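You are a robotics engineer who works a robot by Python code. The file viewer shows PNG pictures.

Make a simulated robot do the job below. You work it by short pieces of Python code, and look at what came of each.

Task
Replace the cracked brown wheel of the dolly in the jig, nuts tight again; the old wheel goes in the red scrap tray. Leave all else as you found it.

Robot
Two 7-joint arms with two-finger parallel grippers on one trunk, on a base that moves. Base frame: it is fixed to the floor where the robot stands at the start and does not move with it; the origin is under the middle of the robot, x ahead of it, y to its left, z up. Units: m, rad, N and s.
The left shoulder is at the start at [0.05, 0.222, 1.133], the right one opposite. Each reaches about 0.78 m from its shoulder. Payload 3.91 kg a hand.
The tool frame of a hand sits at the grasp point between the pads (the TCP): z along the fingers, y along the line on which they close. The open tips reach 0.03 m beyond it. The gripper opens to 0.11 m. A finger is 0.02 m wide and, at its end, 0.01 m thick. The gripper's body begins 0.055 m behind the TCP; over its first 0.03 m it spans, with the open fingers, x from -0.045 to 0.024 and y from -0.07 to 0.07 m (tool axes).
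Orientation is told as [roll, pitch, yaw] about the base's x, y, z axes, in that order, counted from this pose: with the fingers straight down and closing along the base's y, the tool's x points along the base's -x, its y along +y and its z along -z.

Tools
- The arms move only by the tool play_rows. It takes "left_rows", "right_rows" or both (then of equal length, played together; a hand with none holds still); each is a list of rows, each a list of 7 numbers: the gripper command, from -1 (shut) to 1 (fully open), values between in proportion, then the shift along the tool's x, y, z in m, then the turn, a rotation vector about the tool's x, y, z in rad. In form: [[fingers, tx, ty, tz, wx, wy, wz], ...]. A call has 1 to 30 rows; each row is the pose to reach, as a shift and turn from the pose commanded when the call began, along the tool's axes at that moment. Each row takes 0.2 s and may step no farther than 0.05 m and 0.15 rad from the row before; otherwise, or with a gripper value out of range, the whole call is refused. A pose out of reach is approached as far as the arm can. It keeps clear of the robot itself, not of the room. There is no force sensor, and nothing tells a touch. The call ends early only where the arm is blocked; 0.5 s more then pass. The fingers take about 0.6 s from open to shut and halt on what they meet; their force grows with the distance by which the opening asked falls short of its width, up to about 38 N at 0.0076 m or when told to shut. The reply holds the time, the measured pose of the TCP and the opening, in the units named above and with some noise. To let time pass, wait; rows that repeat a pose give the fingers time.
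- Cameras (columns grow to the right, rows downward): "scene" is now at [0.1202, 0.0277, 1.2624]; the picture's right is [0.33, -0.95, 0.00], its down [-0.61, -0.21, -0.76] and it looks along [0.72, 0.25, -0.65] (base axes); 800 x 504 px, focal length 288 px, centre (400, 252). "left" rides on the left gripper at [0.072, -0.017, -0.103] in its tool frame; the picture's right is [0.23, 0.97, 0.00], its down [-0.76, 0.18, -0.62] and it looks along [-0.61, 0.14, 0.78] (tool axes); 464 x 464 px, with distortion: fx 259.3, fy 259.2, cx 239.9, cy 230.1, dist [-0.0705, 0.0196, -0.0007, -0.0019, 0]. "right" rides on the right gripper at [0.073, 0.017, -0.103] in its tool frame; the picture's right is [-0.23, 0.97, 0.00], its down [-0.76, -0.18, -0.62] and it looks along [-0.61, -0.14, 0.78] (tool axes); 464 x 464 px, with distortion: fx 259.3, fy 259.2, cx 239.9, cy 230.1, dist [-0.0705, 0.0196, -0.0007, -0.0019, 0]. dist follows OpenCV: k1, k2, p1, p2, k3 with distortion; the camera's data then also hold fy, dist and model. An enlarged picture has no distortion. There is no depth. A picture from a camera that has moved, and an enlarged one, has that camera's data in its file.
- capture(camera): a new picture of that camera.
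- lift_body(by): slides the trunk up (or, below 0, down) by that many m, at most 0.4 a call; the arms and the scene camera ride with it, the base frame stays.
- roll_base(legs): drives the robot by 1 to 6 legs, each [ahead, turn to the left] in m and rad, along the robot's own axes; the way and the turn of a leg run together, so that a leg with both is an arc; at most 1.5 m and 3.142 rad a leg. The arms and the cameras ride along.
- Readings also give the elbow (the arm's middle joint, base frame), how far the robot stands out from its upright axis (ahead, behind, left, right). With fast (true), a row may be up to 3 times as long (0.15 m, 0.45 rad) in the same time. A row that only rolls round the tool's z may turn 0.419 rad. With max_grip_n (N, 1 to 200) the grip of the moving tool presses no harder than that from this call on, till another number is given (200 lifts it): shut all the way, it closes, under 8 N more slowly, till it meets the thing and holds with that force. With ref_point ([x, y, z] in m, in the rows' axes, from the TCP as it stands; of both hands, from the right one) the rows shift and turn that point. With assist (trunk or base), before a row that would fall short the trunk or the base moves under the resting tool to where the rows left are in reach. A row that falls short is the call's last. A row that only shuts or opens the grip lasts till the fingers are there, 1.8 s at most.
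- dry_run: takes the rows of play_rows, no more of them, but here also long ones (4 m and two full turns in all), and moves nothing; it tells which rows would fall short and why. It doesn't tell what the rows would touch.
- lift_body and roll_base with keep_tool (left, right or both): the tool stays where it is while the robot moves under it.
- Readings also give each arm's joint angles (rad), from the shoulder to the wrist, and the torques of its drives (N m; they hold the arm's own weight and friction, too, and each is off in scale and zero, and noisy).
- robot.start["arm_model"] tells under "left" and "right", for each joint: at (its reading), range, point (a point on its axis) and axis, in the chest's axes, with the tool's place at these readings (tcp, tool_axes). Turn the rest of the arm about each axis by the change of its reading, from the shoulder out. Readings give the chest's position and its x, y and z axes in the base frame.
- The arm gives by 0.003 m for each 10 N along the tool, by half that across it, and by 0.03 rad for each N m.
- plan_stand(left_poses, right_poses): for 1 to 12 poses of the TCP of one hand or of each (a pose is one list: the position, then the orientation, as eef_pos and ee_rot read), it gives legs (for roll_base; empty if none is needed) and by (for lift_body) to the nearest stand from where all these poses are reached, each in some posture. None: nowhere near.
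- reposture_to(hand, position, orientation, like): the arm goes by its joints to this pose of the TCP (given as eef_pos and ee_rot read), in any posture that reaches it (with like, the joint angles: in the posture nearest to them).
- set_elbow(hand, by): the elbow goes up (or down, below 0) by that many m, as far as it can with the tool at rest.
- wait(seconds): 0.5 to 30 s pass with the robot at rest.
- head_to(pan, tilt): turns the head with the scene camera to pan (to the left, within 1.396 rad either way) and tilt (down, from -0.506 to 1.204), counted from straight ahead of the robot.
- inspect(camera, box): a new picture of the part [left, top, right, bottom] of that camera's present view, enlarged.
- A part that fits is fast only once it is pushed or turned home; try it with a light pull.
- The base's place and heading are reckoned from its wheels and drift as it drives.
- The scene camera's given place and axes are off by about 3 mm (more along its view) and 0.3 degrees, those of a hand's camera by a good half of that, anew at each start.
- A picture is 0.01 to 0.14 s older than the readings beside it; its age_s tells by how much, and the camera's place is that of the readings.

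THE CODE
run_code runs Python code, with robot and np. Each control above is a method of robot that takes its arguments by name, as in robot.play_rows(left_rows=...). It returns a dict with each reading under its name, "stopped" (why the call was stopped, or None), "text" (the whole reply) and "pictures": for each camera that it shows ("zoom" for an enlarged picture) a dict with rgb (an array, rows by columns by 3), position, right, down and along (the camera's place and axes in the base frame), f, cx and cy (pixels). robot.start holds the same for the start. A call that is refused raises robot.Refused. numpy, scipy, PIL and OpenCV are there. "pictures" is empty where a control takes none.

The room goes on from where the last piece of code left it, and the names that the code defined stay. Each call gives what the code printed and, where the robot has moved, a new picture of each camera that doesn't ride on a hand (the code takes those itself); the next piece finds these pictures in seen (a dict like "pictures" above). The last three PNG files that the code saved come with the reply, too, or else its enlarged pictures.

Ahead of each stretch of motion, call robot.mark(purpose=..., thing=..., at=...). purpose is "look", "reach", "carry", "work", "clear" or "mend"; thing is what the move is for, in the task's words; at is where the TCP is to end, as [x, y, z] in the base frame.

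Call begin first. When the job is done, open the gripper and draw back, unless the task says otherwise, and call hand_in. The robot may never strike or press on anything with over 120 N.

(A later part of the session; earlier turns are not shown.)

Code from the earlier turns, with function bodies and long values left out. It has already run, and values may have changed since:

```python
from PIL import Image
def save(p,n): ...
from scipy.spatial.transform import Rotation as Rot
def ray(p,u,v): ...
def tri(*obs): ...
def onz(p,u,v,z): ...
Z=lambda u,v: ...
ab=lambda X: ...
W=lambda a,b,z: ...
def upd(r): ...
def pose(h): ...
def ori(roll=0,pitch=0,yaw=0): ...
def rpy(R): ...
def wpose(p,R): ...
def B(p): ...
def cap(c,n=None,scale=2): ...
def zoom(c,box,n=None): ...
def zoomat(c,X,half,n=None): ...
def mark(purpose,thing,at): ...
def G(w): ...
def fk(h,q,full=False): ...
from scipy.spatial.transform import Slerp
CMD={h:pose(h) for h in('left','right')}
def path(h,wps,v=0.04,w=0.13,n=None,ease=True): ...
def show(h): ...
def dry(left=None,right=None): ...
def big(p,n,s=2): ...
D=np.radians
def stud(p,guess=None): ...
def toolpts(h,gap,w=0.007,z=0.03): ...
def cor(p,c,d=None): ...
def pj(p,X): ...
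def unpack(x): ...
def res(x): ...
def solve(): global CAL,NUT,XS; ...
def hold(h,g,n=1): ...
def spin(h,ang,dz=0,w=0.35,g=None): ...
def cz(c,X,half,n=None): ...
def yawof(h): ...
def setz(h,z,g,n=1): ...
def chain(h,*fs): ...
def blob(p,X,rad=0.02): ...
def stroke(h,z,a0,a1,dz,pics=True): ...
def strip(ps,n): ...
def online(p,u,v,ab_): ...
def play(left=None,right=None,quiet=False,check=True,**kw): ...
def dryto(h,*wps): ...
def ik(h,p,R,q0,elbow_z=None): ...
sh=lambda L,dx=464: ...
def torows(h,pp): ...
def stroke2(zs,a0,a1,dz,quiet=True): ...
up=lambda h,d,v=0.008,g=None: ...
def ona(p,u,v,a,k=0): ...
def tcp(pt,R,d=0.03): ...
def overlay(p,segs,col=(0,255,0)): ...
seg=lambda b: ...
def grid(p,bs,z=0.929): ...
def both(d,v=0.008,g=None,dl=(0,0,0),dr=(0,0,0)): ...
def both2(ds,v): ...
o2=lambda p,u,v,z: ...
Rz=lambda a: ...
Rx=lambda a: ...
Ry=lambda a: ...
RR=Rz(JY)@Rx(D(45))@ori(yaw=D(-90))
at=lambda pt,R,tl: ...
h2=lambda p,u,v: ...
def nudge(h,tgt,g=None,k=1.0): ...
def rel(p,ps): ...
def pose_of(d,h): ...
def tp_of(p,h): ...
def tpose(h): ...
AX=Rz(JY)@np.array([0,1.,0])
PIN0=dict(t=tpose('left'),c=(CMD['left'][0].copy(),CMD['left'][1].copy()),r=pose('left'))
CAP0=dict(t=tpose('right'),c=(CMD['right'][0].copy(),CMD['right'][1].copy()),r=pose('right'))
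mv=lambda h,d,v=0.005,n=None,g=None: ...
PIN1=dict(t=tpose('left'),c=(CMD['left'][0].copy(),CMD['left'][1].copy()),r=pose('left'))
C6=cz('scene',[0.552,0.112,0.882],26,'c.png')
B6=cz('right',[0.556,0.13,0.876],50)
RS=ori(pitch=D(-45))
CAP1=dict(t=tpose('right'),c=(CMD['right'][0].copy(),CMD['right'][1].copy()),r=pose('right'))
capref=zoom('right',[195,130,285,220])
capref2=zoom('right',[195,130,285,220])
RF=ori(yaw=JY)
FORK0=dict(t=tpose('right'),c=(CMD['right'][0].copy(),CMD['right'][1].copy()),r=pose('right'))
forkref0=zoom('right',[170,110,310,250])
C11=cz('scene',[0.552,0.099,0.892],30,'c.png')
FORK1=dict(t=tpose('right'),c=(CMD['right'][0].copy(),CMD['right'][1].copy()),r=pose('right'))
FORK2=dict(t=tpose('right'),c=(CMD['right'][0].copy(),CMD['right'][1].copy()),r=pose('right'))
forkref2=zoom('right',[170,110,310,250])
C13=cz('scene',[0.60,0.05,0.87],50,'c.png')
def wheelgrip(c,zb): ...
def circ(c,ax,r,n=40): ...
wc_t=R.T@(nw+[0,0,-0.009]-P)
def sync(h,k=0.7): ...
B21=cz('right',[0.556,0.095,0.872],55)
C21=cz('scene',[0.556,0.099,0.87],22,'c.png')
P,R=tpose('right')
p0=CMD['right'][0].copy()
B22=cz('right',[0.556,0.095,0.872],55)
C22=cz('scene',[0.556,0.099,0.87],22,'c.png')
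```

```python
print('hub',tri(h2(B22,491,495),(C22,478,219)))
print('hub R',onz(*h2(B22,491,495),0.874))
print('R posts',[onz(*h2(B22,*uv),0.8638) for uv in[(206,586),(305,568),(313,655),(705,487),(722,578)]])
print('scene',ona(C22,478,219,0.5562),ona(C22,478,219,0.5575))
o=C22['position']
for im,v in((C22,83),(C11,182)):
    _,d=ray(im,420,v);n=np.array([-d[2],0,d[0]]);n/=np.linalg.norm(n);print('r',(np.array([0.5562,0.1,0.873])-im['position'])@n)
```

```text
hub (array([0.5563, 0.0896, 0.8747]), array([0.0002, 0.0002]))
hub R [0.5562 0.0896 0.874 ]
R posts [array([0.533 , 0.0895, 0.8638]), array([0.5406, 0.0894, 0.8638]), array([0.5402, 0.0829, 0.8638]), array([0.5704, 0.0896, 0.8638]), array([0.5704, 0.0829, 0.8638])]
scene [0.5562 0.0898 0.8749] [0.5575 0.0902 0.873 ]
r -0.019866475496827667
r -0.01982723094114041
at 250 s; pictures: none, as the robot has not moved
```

```python
sync('right',0.8)
mark('clear','new wheel',CMD['right'][0]+[0,-0.02,0.06])
fG=(FORK2['r'][0]+FORK2['t'][0])/2;print(fG)
Rm=Slerp([0,1],Rot.from_matrix([RR,RF]))
p0=CMD['right'][0]
play(right=path('right',[(p0+[0,-0.012,0.02],None,None),(p0+[0,-0.02,0.05],None,None)],v=0.02),quiet=True)
mark('reach','fork',fG)
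pr=chain('right',lambda:path('right',[([0.59,0.03,0.975],Rm(0.5).as_matrix(),None),(fG+[0,0,0.06],RF,G(0.044))],w=0.145),lambda:path('right',[(fG,None,G(0.04))],v=0.016))
play(right=pr)
forkref3=zoom('right',[170,110,310,250]);strip([forkref2,forkref3],'b.png')
print(tpose('right')[0]-FORK2['t'][0])
```

```text
sync right [ 0.5  1.8 -0.5] [-0.0012  0.0026 -0.0001]
[0.6541 0.0025 0.8854]
right t=255.6 p=[0.6545 0.0017 0.8846] rpy=[0.001 0.    0.007] err(mm)=[ 0.4 -0.8 -0.8] rerr=[0.001 0.    0.003] gap=0.0406
   q=[1.492, 0.154, -1.655, 1.286, -1.618, 1.457, -2.011] tau=[14.59, -0.34, 5.75, -0.01, -0.07, -0.19, 0.07]
[-0.0005 -0.0007 -0.0001]
at 256 s; pictures: scene, b.png
```

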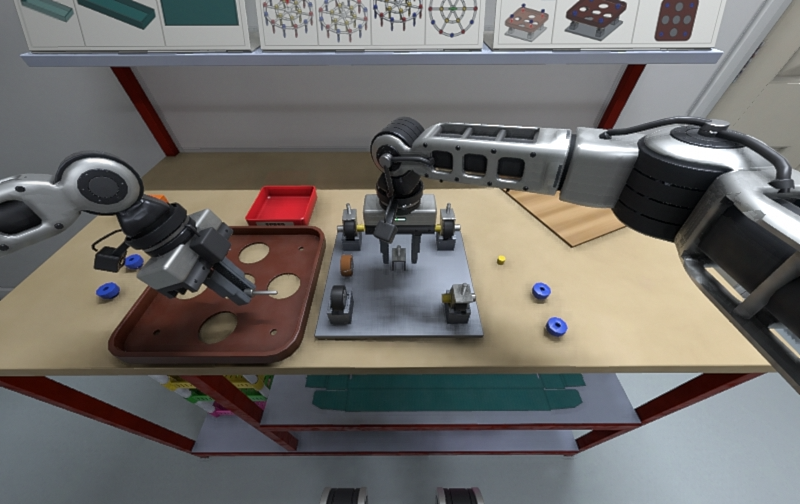

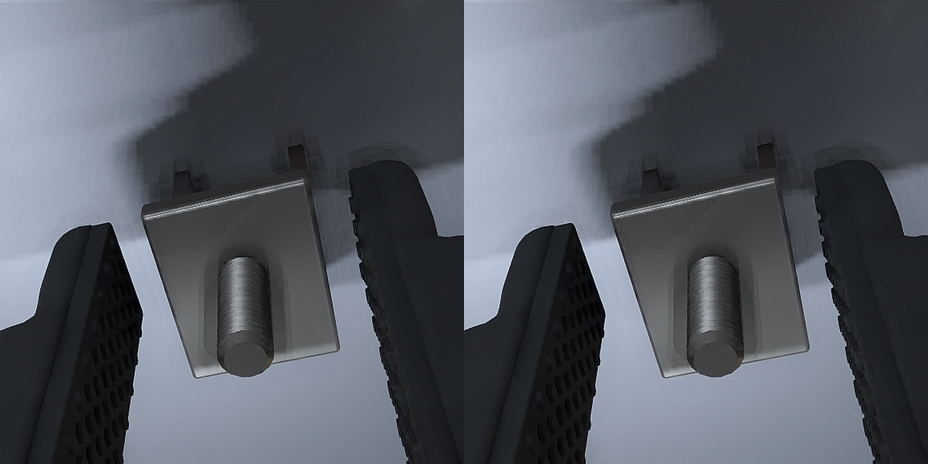

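```python
play(right=hold('right',-1),quiet=True)
f1=(FORK1['r'][0]+FORK1['t'][0])/2+[0.0003,0.0004,-0.008]
mark('carry','fork',FORK0['r'][0])
play(right=path('right',[(CMD['right'][0]+[0,0,0.03],None,None),([0.63,0.02,0.955],None,None),(f1+[0.01,-0.005,0.008],None,None),(f1,None,None)],v=0.03))
B23=cz('right',[0.553,0.1,0.885],55);C23=cz('scene',[0.552,0.099,0.892],30,'c.png');big(B23,'b.png')
forkref4=zoom('right',[170,110,310,250]);strip([forkref0,forkref4],'a.png')
print(tpose('right')[0])
```

```text
right t=258.3 p=[0.5489 0.0988 0.9506] rpy=[0.001 0.    0.007] err(mm)=[-0.2 -0.7 -0.9] rerr=[0.001 0.    0.003] gap=0.0249
   q=[1.639, -0.054, -1.602, 1.473, -1.499, 1.543, -1.623] tau=[12.6, 0.91, 6.63, -1.05, -0.01, -0.17, -0.01]
[0.5492 0.0993 0.9496]
at 258 s; pictures: scene, c.png, b.png, a.png
```

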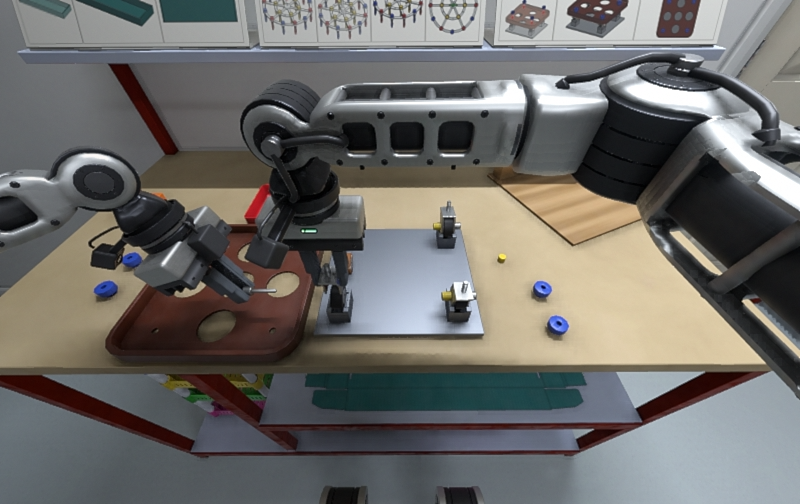

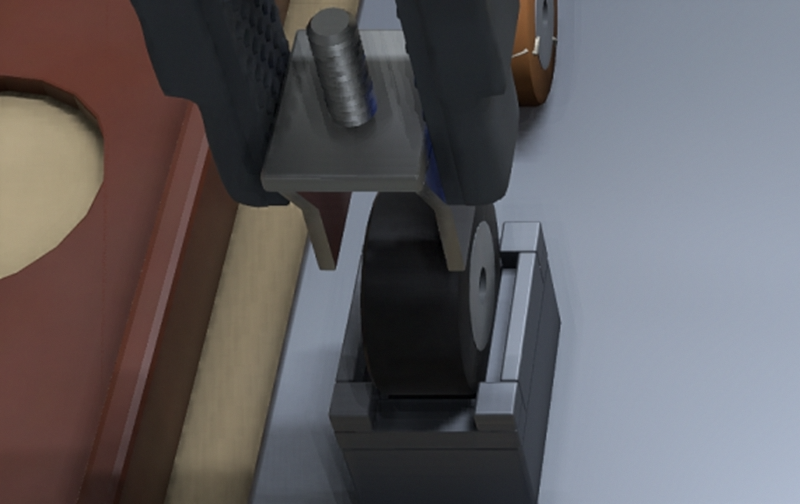

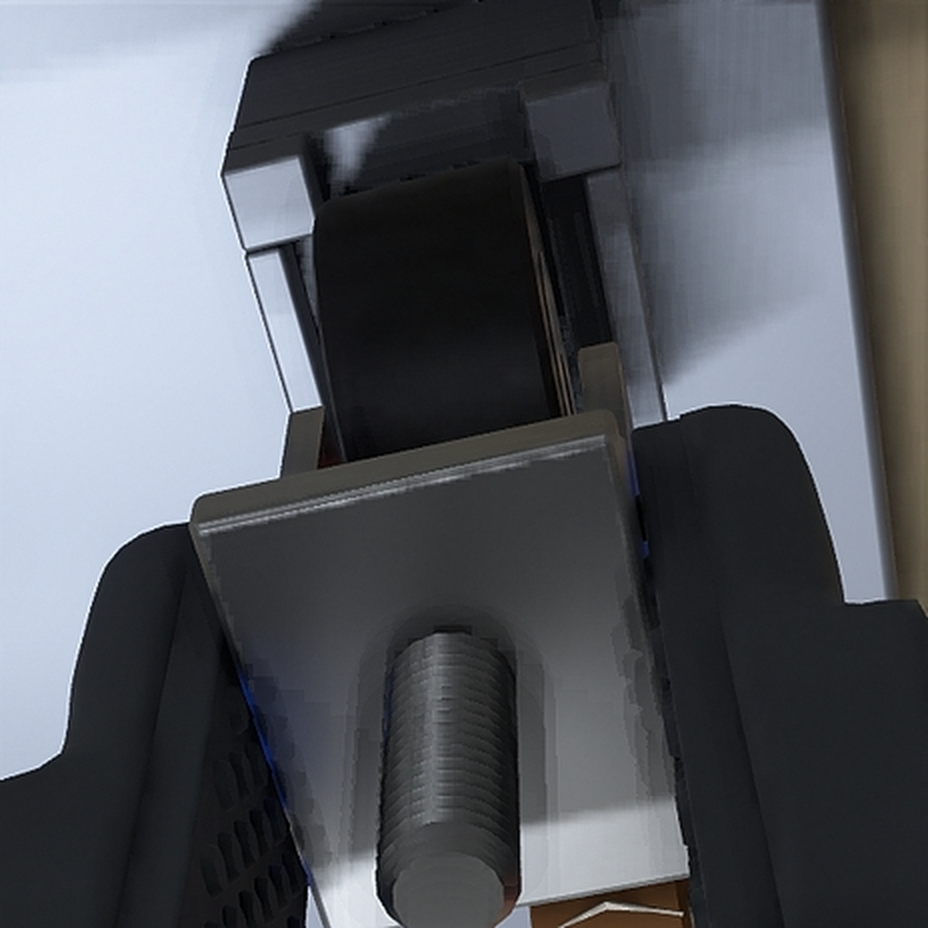

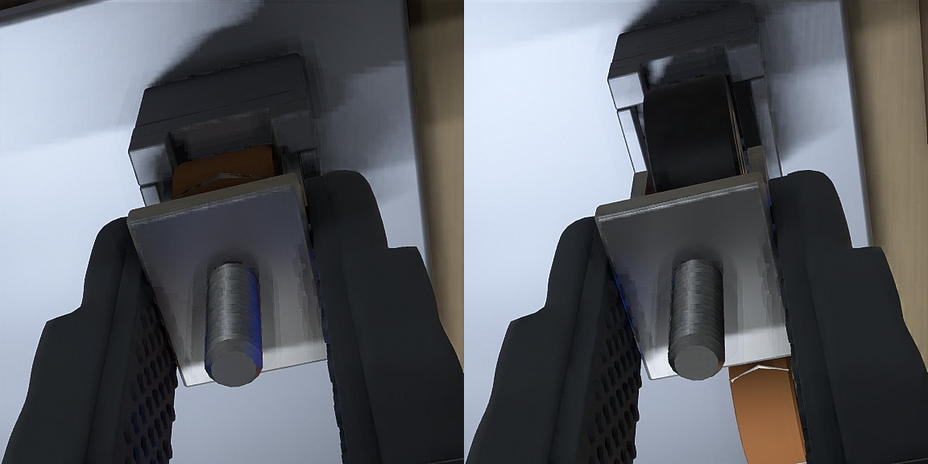

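```python
lr=tri((C23,456.5,270),h2(B23,307.5,409));ll=tri((C23,327.5,269),h2(B23,599,344.5));print(lr,ll)
z=(lr[0][2]+ll[0][2])/2
for z in(z,z-0.002):
  print('z',z,'R legs',[onz(*h2(B23,*uv),z) for uv in[(291,412),(324,406),(581,348),(617,341)]])
  print('S legs',[onz(C23,*uv,z) for uv in[(465,270),(448,270),(336,269),(319,269)]])
print('R posts',[onz(*h2(B23,*uv),0.8638) for uv in[(247,249),(315,233),(543,180),(620,165)]])
print('S posts',[onz(C23,*uv,0.8638) for uv in[(518,383),(479,383),(373,383),(336,383)]])
print('plate',tri((C23,264,178),h2(B23,607,437)),tri((C23,420,177),h2(B23,198,530)))
```

```text
(array([0.5421, 0.0889, 0.8981]), array([0.0004, 0.0004])) (array([0.5419, 0.1116, 0.8985]), array([0.0004, 0.0004]))
z 0.8982636929166478 R legs [array([0.5423, 0.0874, 0.8983]), array([0.5424, 0.09  , 0.8983]), array([0.5423, 0.1099, 0.8983]), array([0.5424, 0.1127, 0.8983])]
S legs [array([0.5415, 0.0876, 0.8983]), array([0.5415, 0.0906, 0.8983]), array([0.5417, 0.1103, 0.8983]), array([0.5417, 0.1133, 0.8983])]
z 0.8962636929166478 R legs [array([0.5432, 0.0871, 0.8963]), array([0.5433, 0.0897, 0.8963]), array([0.5432, 0.1099, 0.8963]), array([0.5432, 0.1126, 0.8963])]
S legs [array([0.5429, 0.0881, 0.8963]), array([0.5429, 0.0911, 0.8963]), array([0.5431, 0.111 , 0.8963]), array([0.5431, 0.114 , 0.8963])]
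R posts [array([0.5411, 0.0817, 0.8638]), array([0.5411, 0.088 , 0.8638]), array([0.5411, 0.1085, 0.8638]), array([0.5414, 0.1153, 0.8638])]
S posts [array([0.5406, 0.0827, 0.8638]), array([0.5406, 0.0899, 0.8638]), array([0.5406, 0.1097, 0.8638]), array([0.5406, 0.1166, 0.8638])]
plate (array([0.53  , 0.1118, 0.9398]), array([0.0003, 0.0003])) (array([0.5311, 0.0873, 0.9385]), array([0.0002, 0.0002]))
at 258 s; pictures: none, as the robot has not moved
```

```python
p0=CMD['right'][0].copy();d=np.array([-0.0005,-0.0013,0])
play(right=path('right',[(p0+d+[0,0,-0.001],None,None),(p0+d+[0,0,-0.031],None,None)],v=0.004))
B24=cz('right',[0.55,0.1,0.875],45);C24=cz('scene',[0.55,0.099,0.875],24,'c.png');big(B24,'b.png')
print(tpose('right')[0])
```

```text
right t=260.4 p=[0.5488 0.0967 0.9203] rpy=[0.001 0.    0.007] err(mm)=[ 0.2 -1.5 -0.2] rerr=[0.001 0.    0.003] gap=0.0249
   q=[1.59, -0.047, -1.648, 1.485, -1.545, 1.494, -1.618] tau=[12.87, 0.34, 6.42, -1.05, -0.04, -0.15, -0.01]
[0.5473 0.0967 0.9198]
at 260 s; pictures: scene, c.png, b.png
```

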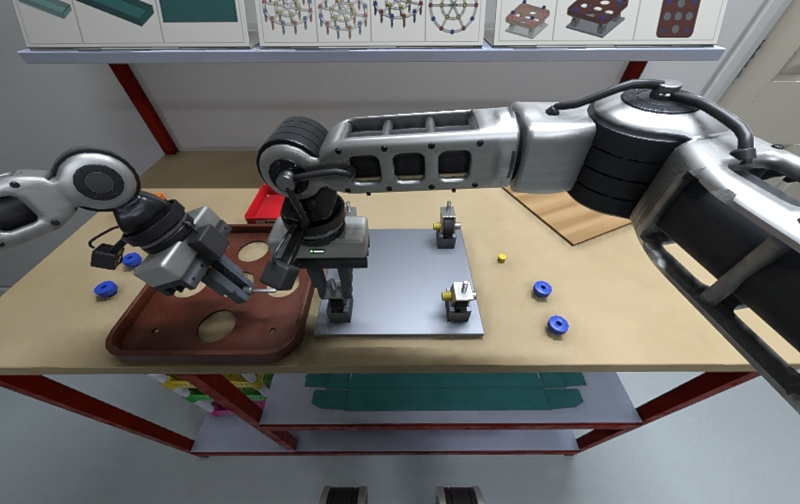

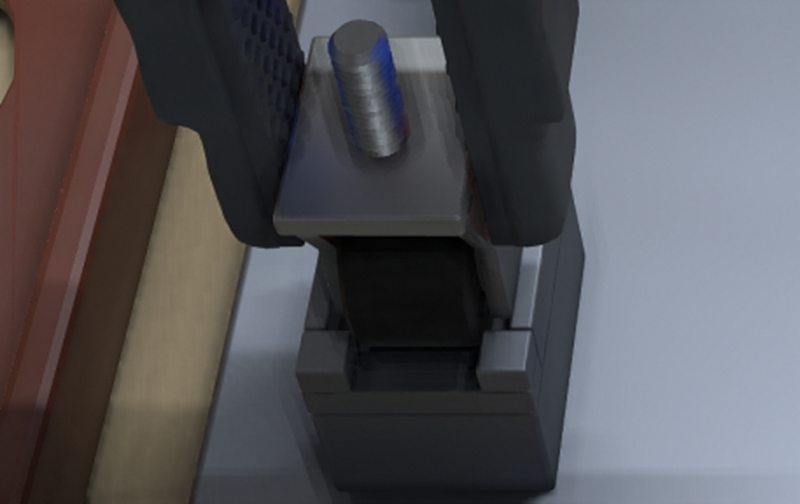

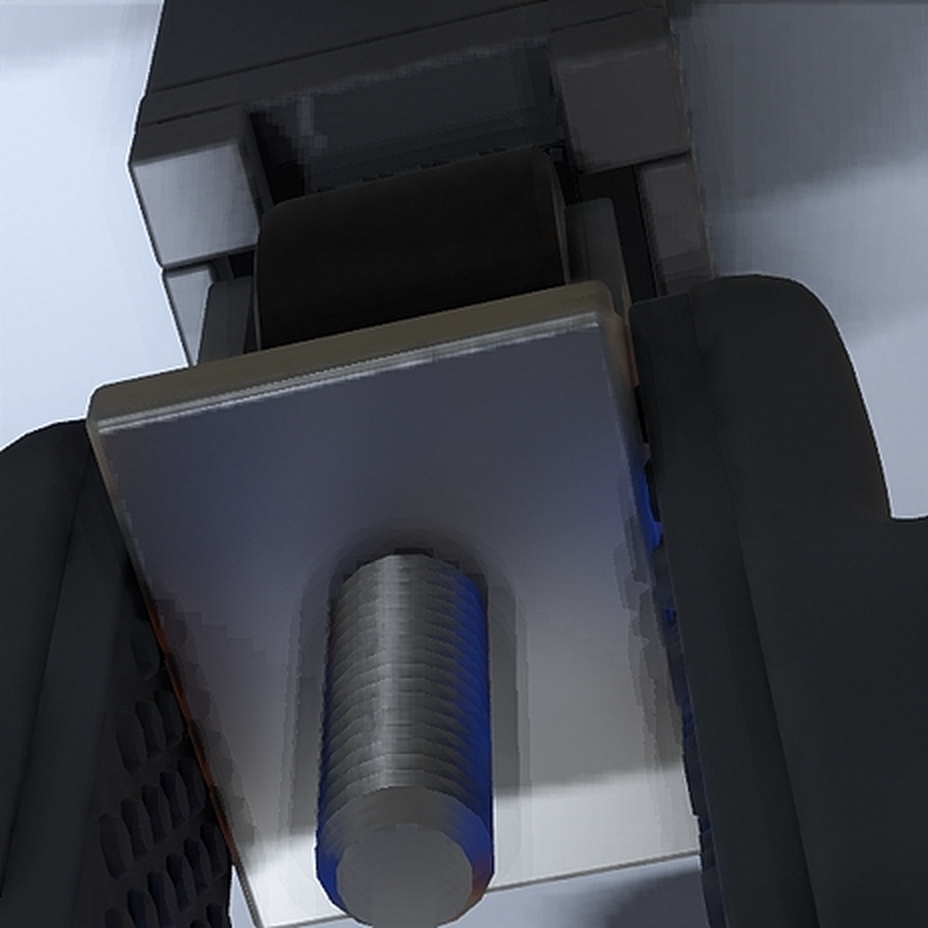

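```python
z=0.8675
print('R legs',[onz(*h2(B24,*uv),z) for uv in[(211,284),(253,277),(566,206),(612,198)]])
print('R posts',[onz(*h2(B24,*uv),0.8638) for uv in[(162,267),(256,247),(578,172),(690,151)]], 'walls',onz(*h2(B24,216,262),0.8635),onz(*h2(B24,640,166),0.8635))
print('S leg',onz(C24,511,318,z),onz(C24,490,318,z),'posts',[onz(C24,*uv,0.8638) for uv in[(531,331),(483,331),(353,331),(303,331),(511,328)]])
```

```text
R legs [array([0.5409, 0.0845, 0.8675]), array([0.541 , 0.0872, 0.8675]), array([0.5409, 0.1071, 0.8675]), array([0.541 , 0.1099, 0.8675])]
R posts [array([0.5406, 0.0811, 0.8638]), array([0.5407, 0.0873, 0.8638]), array([0.5404, 0.1081, 0.8638]), array([0.5407, 0.1151, 0.8638])] walls [0.5412 0.0845 0.8635] [0.541  0.112  0.8635]
S leg [0.5406 0.0853 0.8675] [0.5406 0.0884 0.8675] posts [array([0.5408, 0.0828, 0.8638]), array([0.5408, 0.09  , 0.8638]), array([0.5407, 0.1094, 0.8638]), array([0.5407, 0.1168, 0.8638]), array([0.5413, 0.0859, 0.8638])]
at 260 s; pictures: none, as the robot has not moved
```

```python
p0=CMD['right'][0].copy();d=np.array([0.0002,0.0007,0])
play(right=path('right',[(p0+d+[0,0,-0.0005],None,None),(p0+d+[0,0,-0.0105],None,None)],v=0.002))
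B25=cz('right',[0.55,0.1,0.875],45);C25=cz('scene',[0.552,0.099,0.882],26,'c.png');forkref5=zoom('right',[170,110,310,250]);strip([forkref0,forkref5],'a.png')
print(tpose('right')[0])
```

```text
right t=262.0 p=[0.5476 0.0979 0.9146] rpy=[-0.001  0.     0.007] err(mm)=[-1.2 -1.   4.6] rerr=[-0.001 -0.     0.003] gap=0.0249
   q=[1.578, -0.054, -1.66, 1.473, -1.555, 1.485, -1.621] tau=[9.93, 0.28, 3.74, -1.61, -0.48, -0.36, -0.05]
[0.549  0.0983 0.914 ]
at 262 s; pictures: scene, c.png, a.png
```

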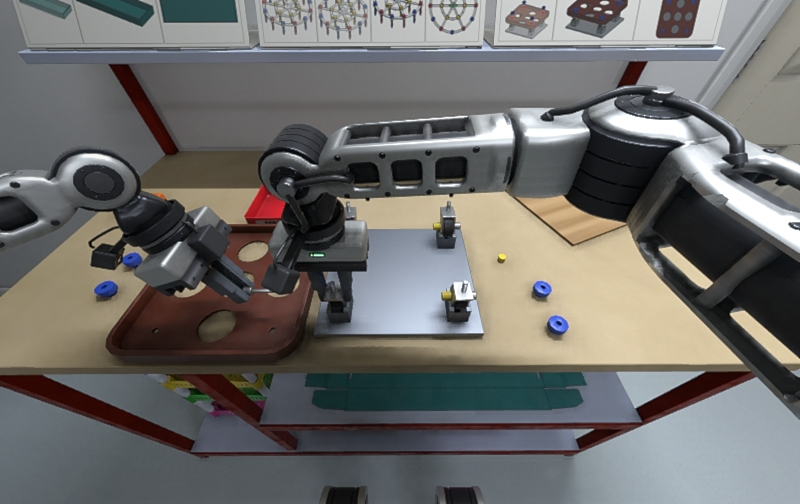

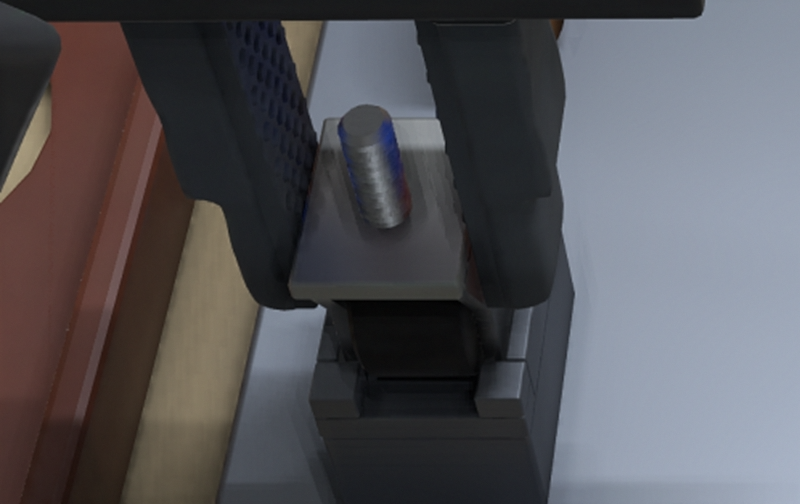

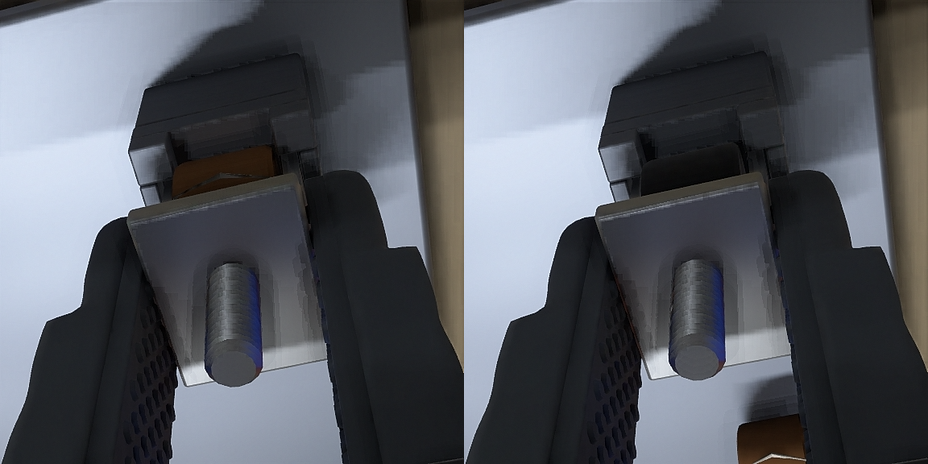

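```python
mark('clear','fork',CMD['right'][0]+[0,0,0.06])
play(right=setz('right',0.9135,-1)+setz('right',0.914,G(0.04)),quiet=True)
cG=(CAP1['r'][0]+CAP1['t'][0])/2+[0,0,0.0006];print(cG,CAP1['c'][0])
p0=CMD['right'][0]
mark('reach','yellow cap',cG)
pr=chain('right',lambda:path('right',[(p0+[0,0,0.05],None,None),([0.565,0.05,0.975],None,None),([0.63,-0.17,0.965],ori(pitch=D(-25)),G(0.03)),(cG+[-0.015,0,0.04],RS,None),(cG+[-0.012,0,0.014],None,None)],v=0.042,w=0.14))
play(right=pr);sync('right',0.6)
play(right=path('right',[(cG,RS,G(0.028))],v=0.006))
capref3=zoom('right',[195,130,285,220]);strip([capref2,capref3],'a.png');C26=cz('scene',[0.552,0.099,0.882],26,'c.png')
print(tpose('right')[0]-CAP1['t'][0])
```

```text
[ 0.6654 -0.1991  0.8508] [ 0.6659 -0.2     0.8498]
right t=265.7 p=[ 0.6519 -0.1995  0.8655] rpy=[-0.003 -0.789  0.001] err(mm)=[-1.6 -0.4  0.7] rerr=[-0.002 -0.004 -0.001] gap=0.03
   q=[1.391, 0.934, -1.852, 2.1, -2.728, 1.119, -1.585] tau=[11.01, 0.79, 5.96, 0.59, -0.57, -0.13, 0.05]
sync right [-1.2 -0.6  0.3] [-0.0025 -0.0026  0.0005]
right t=267.1 p=[ 0.6644 -0.1994  0.8514] rpy=[-0.002 -0.788  0.002] err(mm)=[-1.  -0.3  0.6] rerr=[-0.001 -0.003  0.001] gap=0.0284
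   q=[1.367, 0.897, -1.852, 2.026, -2.74, 1.082, -1.585] tau=[10.8, 0.77, 5.73, 0.47, -0.61, -0.24, -0.02]
[0.0006 0.0005 0.0008]
at 267 s; pictures: scene, a.png, c.png
```

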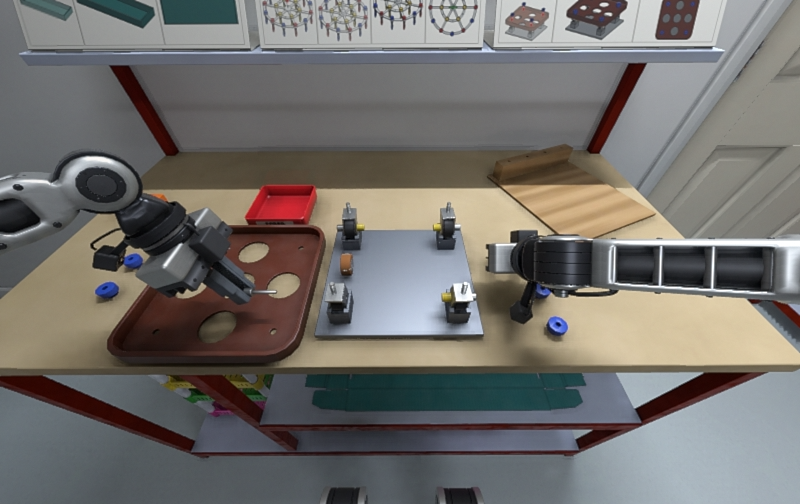

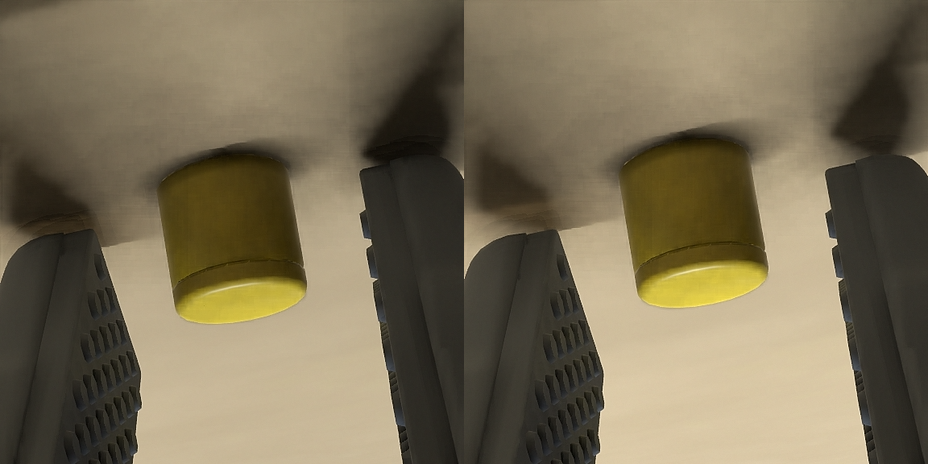

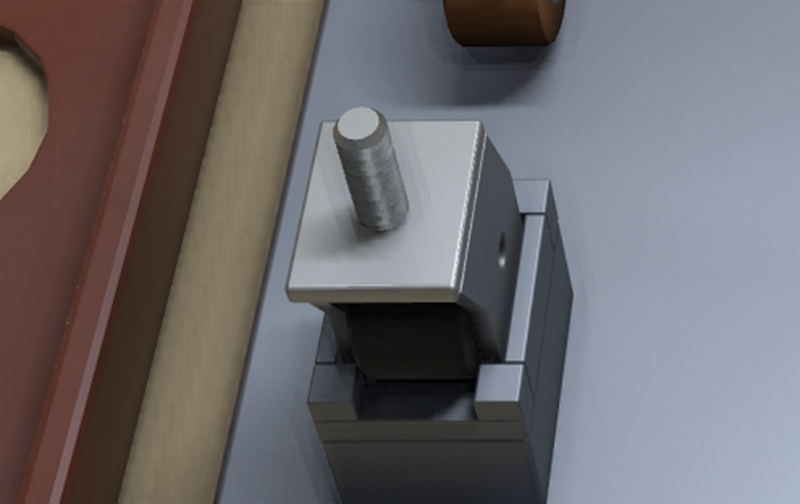

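```python
play(right=[(CMD['right'][0]+[0,0,-0.0011],CMD['right'][1],G(0.022)),(CMD['right'][0]+[0,0,-0.0011],CMD['right'][1],-1)],quiet=True)
capref4=zoom('right',[195,130,285,220])
c0=(CAP0['r'][0]+CAP0['t'][0])/2;cpre=c0-AX*0.024
Rm=Slerp([0,1],Rot.from_matrix([RS,RR]))
mark('carry','axle pin and yellow cap',PIN1['c'][0])
pr=path('right',[(CMD['right'][0]+[0,0,0.03],None,None),([0.645,-0.19,0.965],Rm(0.25).as_matrix(),None),([0.595,-0.04,0.985],Rm(0.72).as_matrix(),None),(cpre+[0.005,-0.003,0.04],RR,None),(cpre,None,None)],w=0.14,v=0.038)
pl=path('left',[(PIN1['c'][0]+AX*0.025,None,None),(PIN1['c'][0]+AX*0.004,None,None)],v=0.01,n=len(pr))
play(left=pl,right=pr)
C27=cz('scene',[0.552,0.112,0.882],26);B27=cz('right',[0.556,0.13,0.876],50)
Image.fromarray(np.vstack([C6['rgb'],C27['rgb']])).save('c.png');strip([B6,B27],'b.png');strip([capref,capref4],'a.png')
print(tpose('left')[0]-PIN1['t'][0],pose('left')[0]-PIN1['r'][0])
```

```text
left t=271.9 p=[0.556  0.1796 0.8946] rpy=[-0.001 -0.347 -1.562] err(mm)=[-0.3  0.3  0.6] rerr=[0.002 0.001 0.004] gap=0.0123
   q=[1.112, 1.037, -1.232, 2.035, 1.541, -1.332, -0.628] tau=[9.6, 2.01, 6.22, 0.81, 0.29, 0.29, -0.09]
right t=271.9 p=[0.5551 0.0307 0.8875] rpy=[-0.002  0.789 -1.566] err(mm)=[-0.3 -2.2 -0.6] rerr=[0.004 0.001 0.002] gap=0.0129
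   q=[1.19, 0.599, -1.497, 1.897, -1.628, 0.789, -0.405] tau=[12.03, 0.28, 6.43, 0.99, 0.23, -0.66, -0.07]
[0.0019 0.0047 0.0017] [0.0019 0.0044 0.0017]
at 272 s; pictures: scene, c.png, b.png, a.png
```

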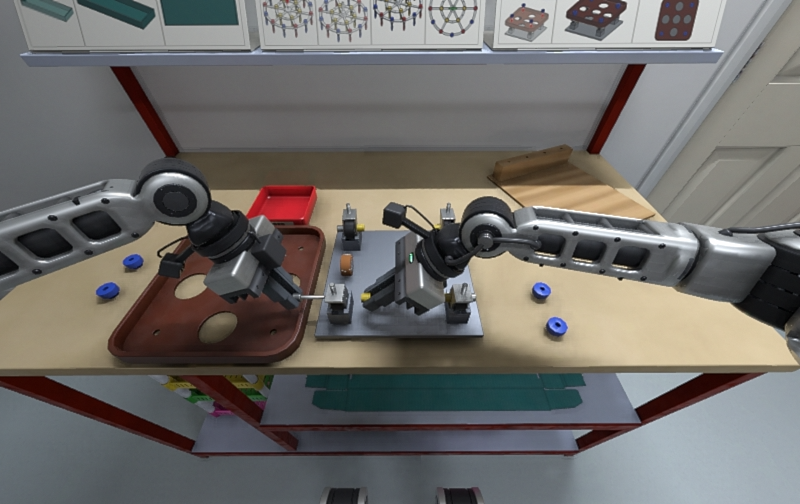

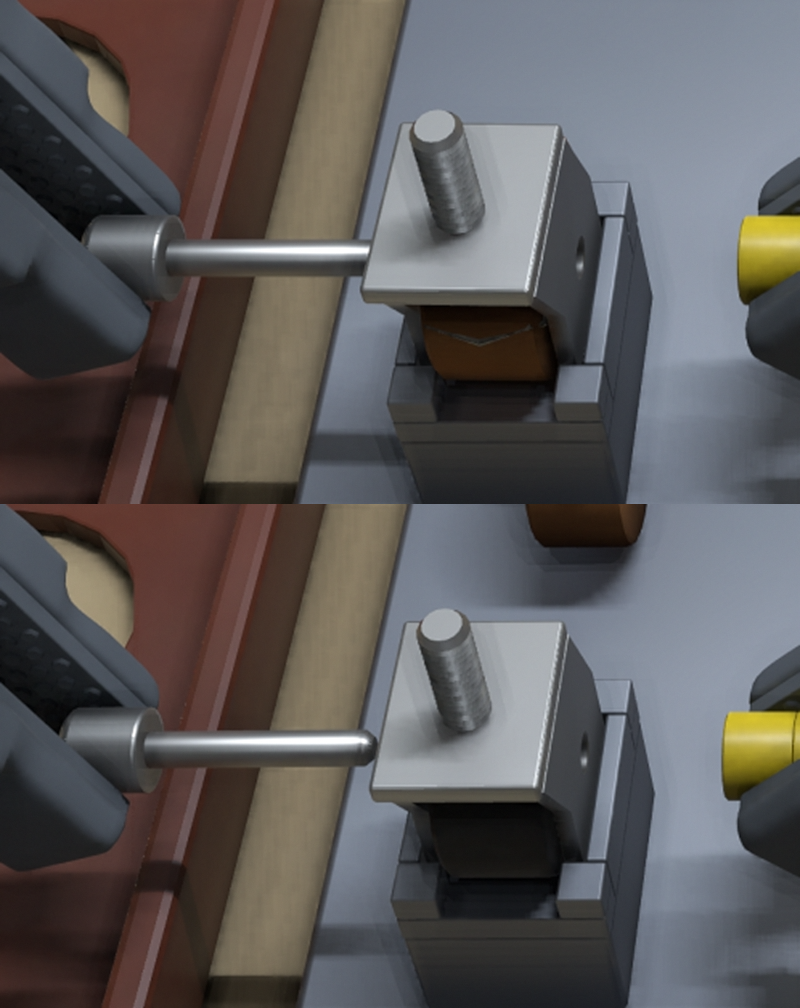

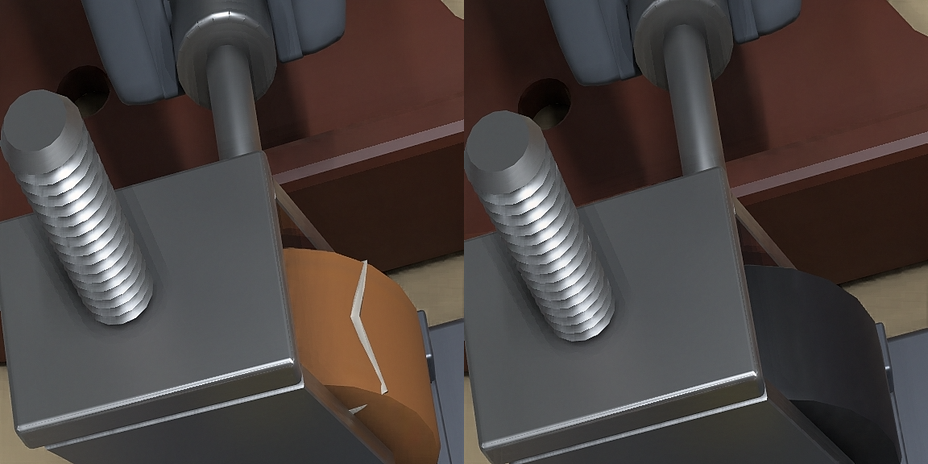

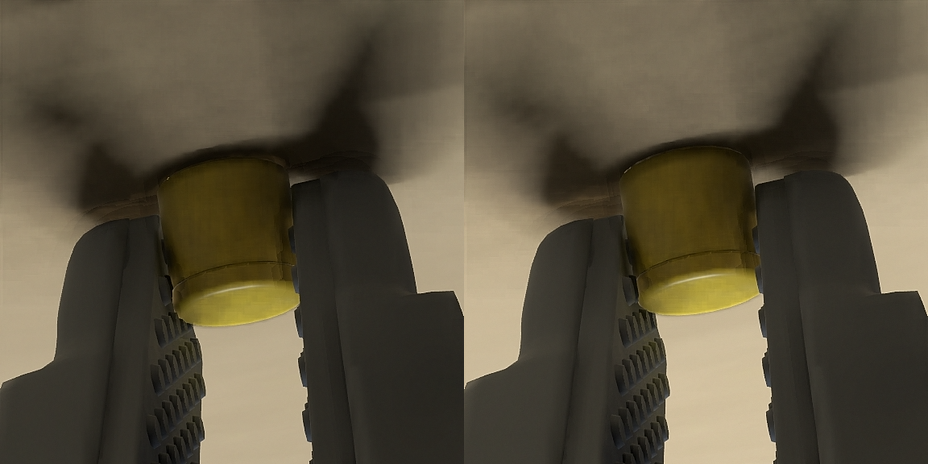

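```python
Bh=cz('right',[0.556,0.087,0.873],30);Bp=cz('right',[0.556,0.148,0.873],30);strip([Bh,Bp],'b.png')
Cp=cz('scene',[0.556,0.12,0.873],21,'c.png')
```

```text
at 272 s; pictures: b.png, c.png
```

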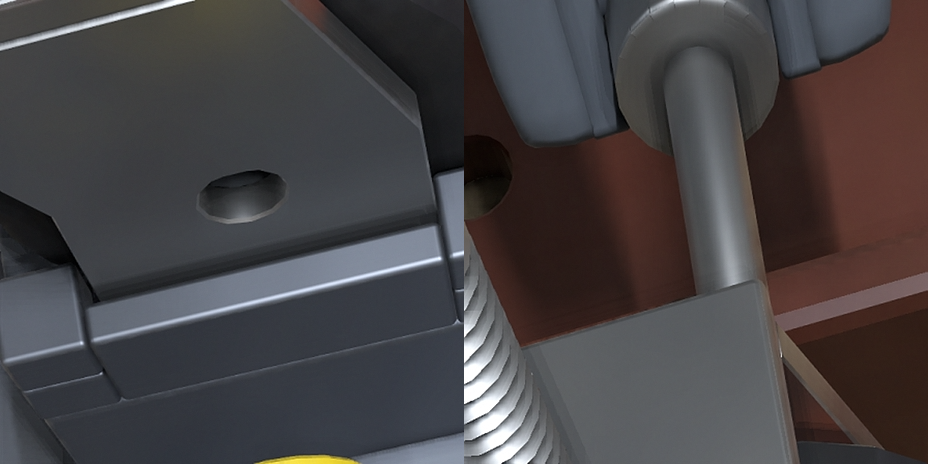

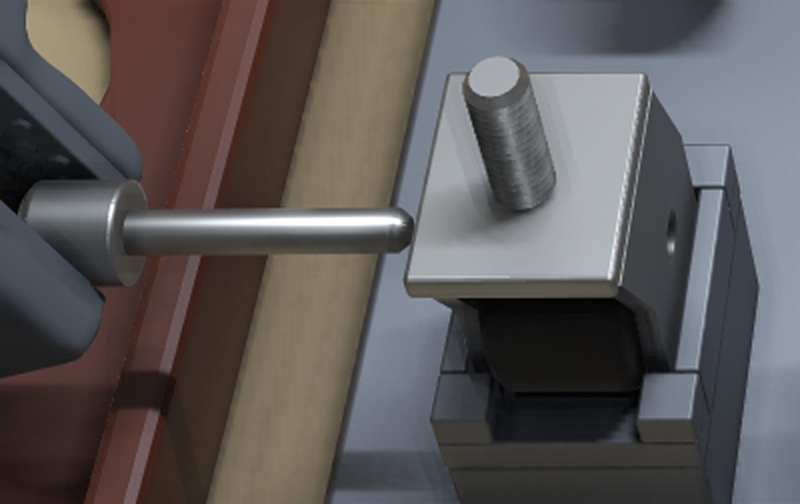

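```python
hole=tri((Bh,242,197),(Cp,672,232));print('hole',hole)
root=tri((Bp,699-464,76),(Cp,130,232.5));print('root',root)
# shaft near the tip: ray from the right camera against the scene's plane through the shaft
def rayplane(p,u,v,q,uv1,uv2):
    o,d=ray(p,u,v);o2,d1=ray(q,*uv1);_,d2=ray(q,*uv2);n=np.cross(d1,d2);return o+d*((o2-o)@n)/(d@n)
print('shaft',rayplane(Bp,730-464,280,Cp,(130,232.5),(400,230.5)),rayplane(Bp,715-464,180,Cp,(130,232.5),(400,230.5)))
print('tip',ona(Cp,414,230.5,0.557))
print('hole dia',np.linalg.norm(ona(Bh,197,206,hole[0][1],1)-ona(Bh,287,187,hole[0][1],1)))
```

```text
hole (array([0.5558, 0.0865, 0.874 ]), array([0.0003, 0.0003]))
root (array([0.5566, 0.1589, 0.8729]), array([0.0001, 0.0001]))
shaft [0.5565 0.1389 0.8735] [0.5565 0.1485 0.8733]
tip [0.557  0.1213 0.873 ]
hole dia 0.006966047614784361
at 272 s; pictures: none, as the robot has not moved
```

```python
mark('work','axle pin',CMD['left'][0]-AX*0.046)
p0=CMD['left'][0].copy();d=np.array([-0.0006,0,0.0002])
play(left=path('left',[(p0+d-AX*0.003,None,None),(p0+d-AX*0.016,None,None)],v=0.0025))
C28=cz('scene',[0.556,0.12,0.873],21,'c.png')
```

```text
left t=273.7 p=[0.5549 0.1637 0.8944] rpy=[-0.003 -0.347 -1.564] err(mm)=[-0.9  0.4  0.2] rerr=[0.002 0.003 0.002] gap=0.0123
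   q=[1.117, 0.993, -1.239, 2.04, 1.518, -1.339, -0.581] tau=[10.19, 1.71, 5.93, 0.9, 0.2, 0.26, -0.01]
at 274 s; pictures: scene, c.png
```

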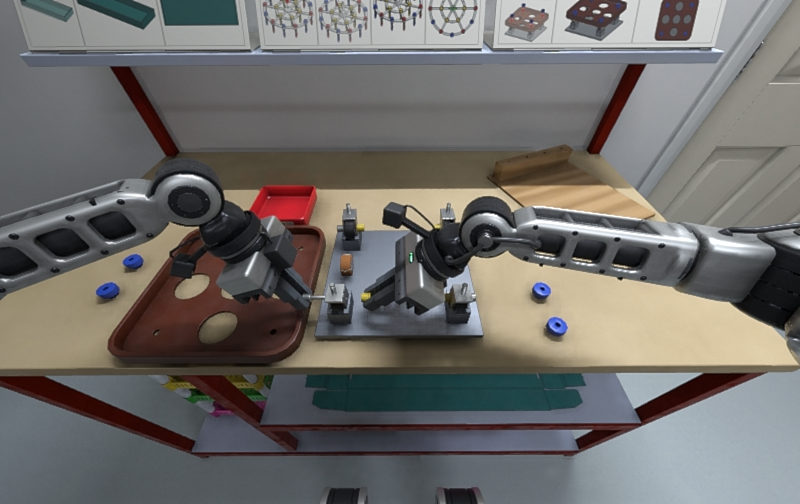

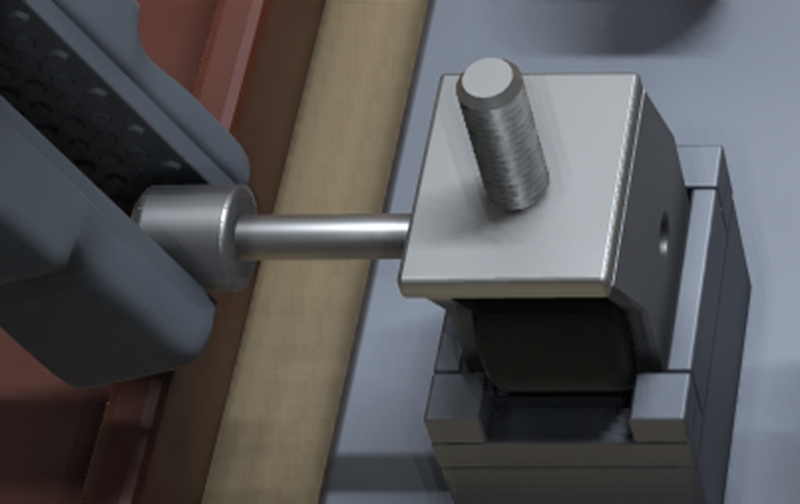

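```python
p0=CMD['left'][0].copy()
play(left=path('left',[(p0-AX*0.0292+[0.0001,0,0.0001],None,None)],v=0.0035))
C29=cz('scene',[0.556,0.085,0.875],22,'c.png');B29=cz('right',[0.556,0.07,0.873],45);big(B29,'b.png')
print(tpose('left')[0]-PIN0['t'][0],pose('left')[0]-PIN0['r'][0])
```

```text
left t=276.0 p=[0.5566 0.1338 0.8942] rpy=[-0.003 -0.347 -1.562] err(mm)=[ 0.6 -0.3 -0.1] rerr=[0.002 0.003 0.004] gap=0.0123
   q=[1.152, 0.906, -1.279, 2.037, 1.487, -1.337, -0.492] tau=[9.98, 1.09, 6.25, 0.94, -0.03, 0.46, 0.0]
[ 0.0005 -0.0005 -0.0011] [-0.0003 -0.0004  0.    ]
at 276 s; pictures: scene, c.png, b.png
```

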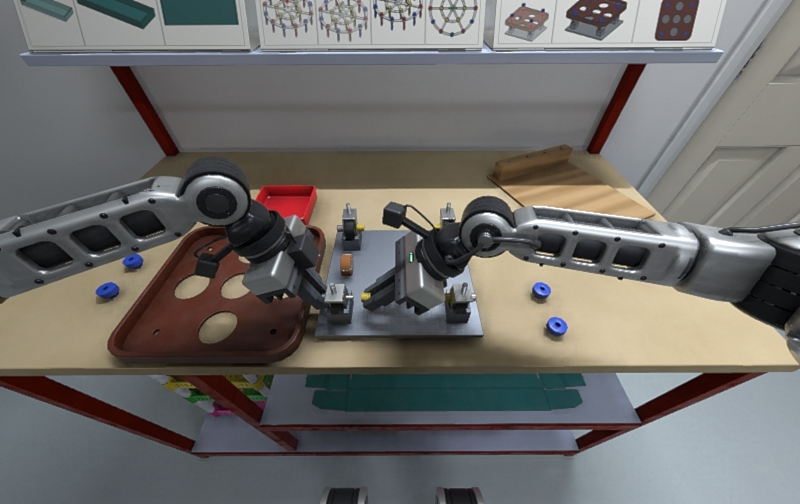

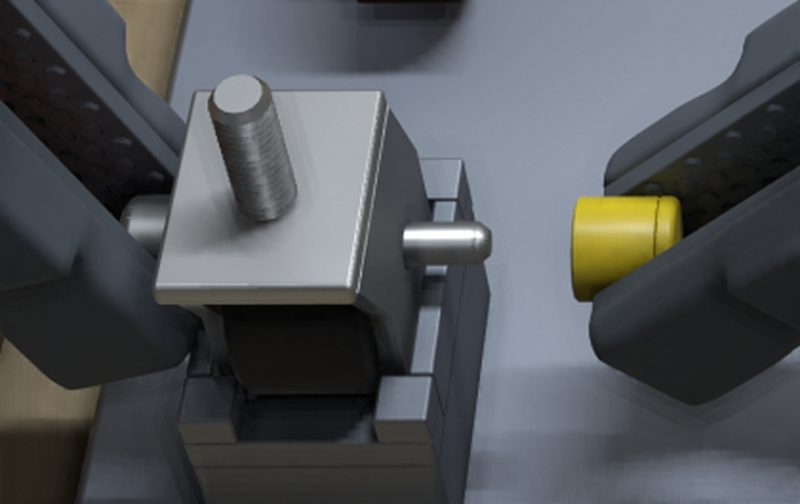

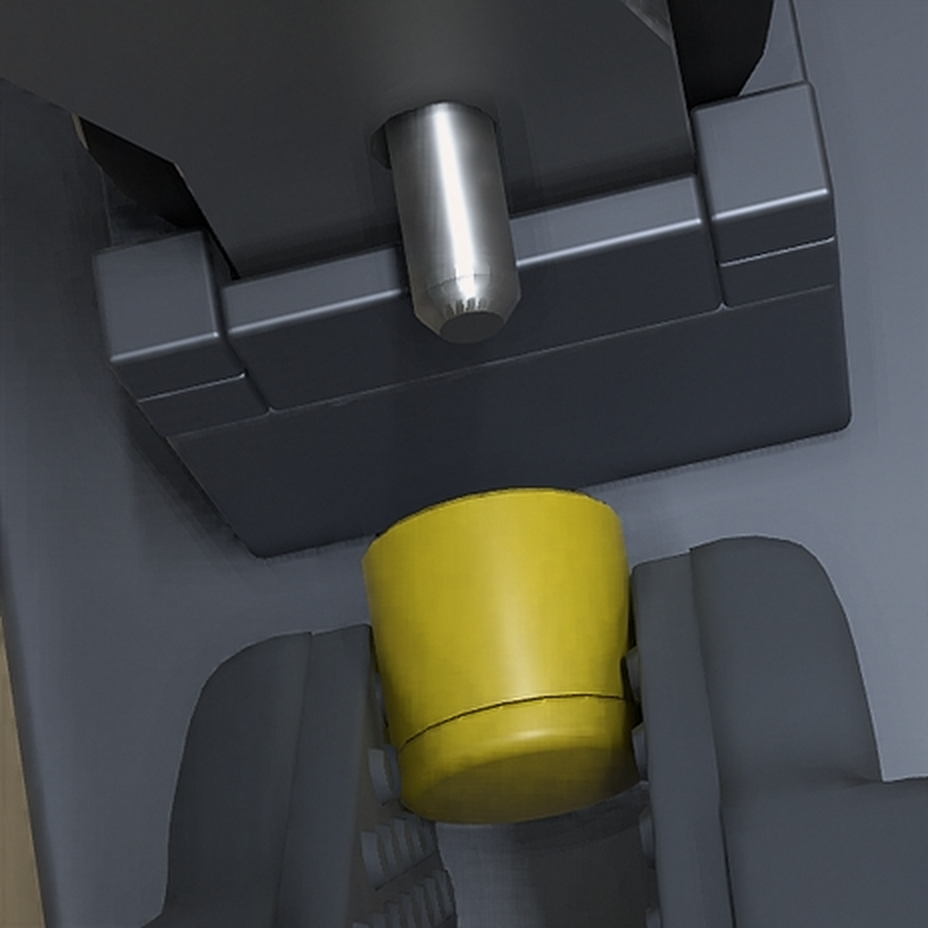

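```python
tip=tri(h2(B29,472,326),(C29,488,243));print('tip',tip,'root',tri(h2(B29,442,135),(C29,410,244.5)))
ce=tri(h2(B29,523,781),(C29,675,246));co=tri(h2(B29,494,545),(C29,581,249));print('closed',ce,'open',co)
a_=co[0];b_=ce[0];ax=(a_-b_)/np.linalg.norm(a_-b_);print(ax)
big(overlay(B29,[circ(a_,ax,0.0068),circ(b_+ax*0.001,ax,0.0068)]),'b.png');save(overlay(C29,[circ(a_,ax,0.0068),circ(b_+ax*0.001,ax,0.0068)]),'c.png')
```

```text
tip (array([0.5563, 0.0756, 0.8733]), array([0.0003, 0.0003])) root (array([0.5562, 0.0867, 0.8732]), array([0., 0.]))
closed (array([0.5551, 0.0493, 0.8742]), array([0.0004, 0.0004])) open (array([0.5555, 0.0627, 0.8732]), array([0.0001, 0.0001]))
[ 0.0235  0.9968 -0.0769]
at 276 s; pictures: b.png, c.png
```

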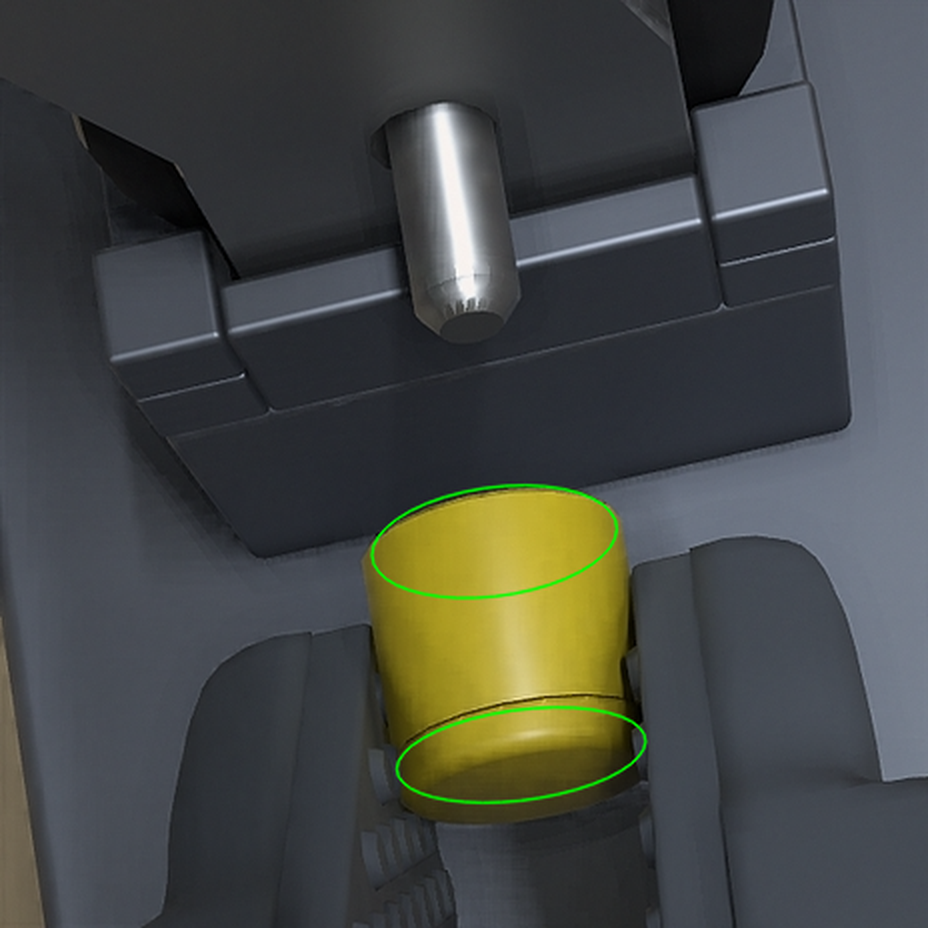

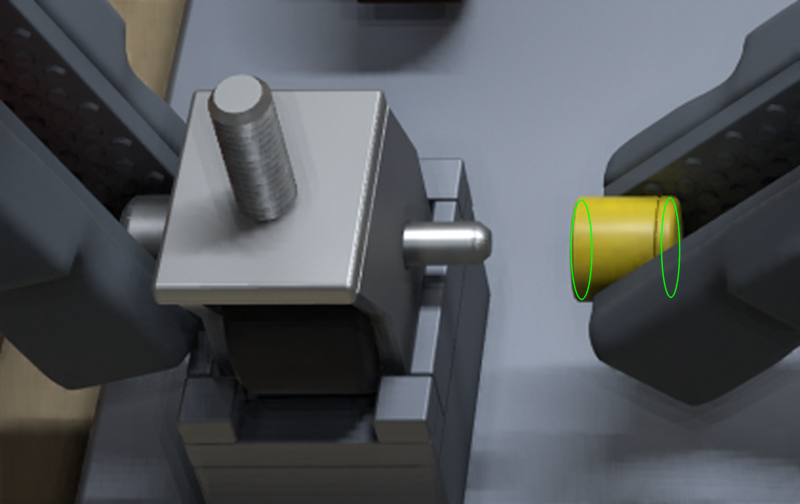

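```python
mark('work','yellow cap',CMD['right'][0]+AX*0.025)
p0=CMD['right'][0].copy()
play(right=path('right',[(p0+AX*0.0112+[0.0008,0,0],None,None)],v=0.003))
C30=cz('scene',[0.556,0.08,0.874],21,'c.png');B30=cz('right',[0.556,0.073,0.873],36);big(B30,'b.png')
```

```text
right t=277.2 p=[0.5568 0.0422 0.8886] rpy=[-0.001  0.787 -1.563] err(mm)=[ 0.7 -1.8  0.5] rerr=[0.002 0.001 0.005] gap=0.0129
   q=[1.196, 0.564, -1.499, 1.876, -1.641, 0.791, -0.387] tau=[12.16, -0.08, 6.19, 1.71, 0.05, -0.85, 0.07]
at 277 s; pictures: scene, c.png, b.png
```

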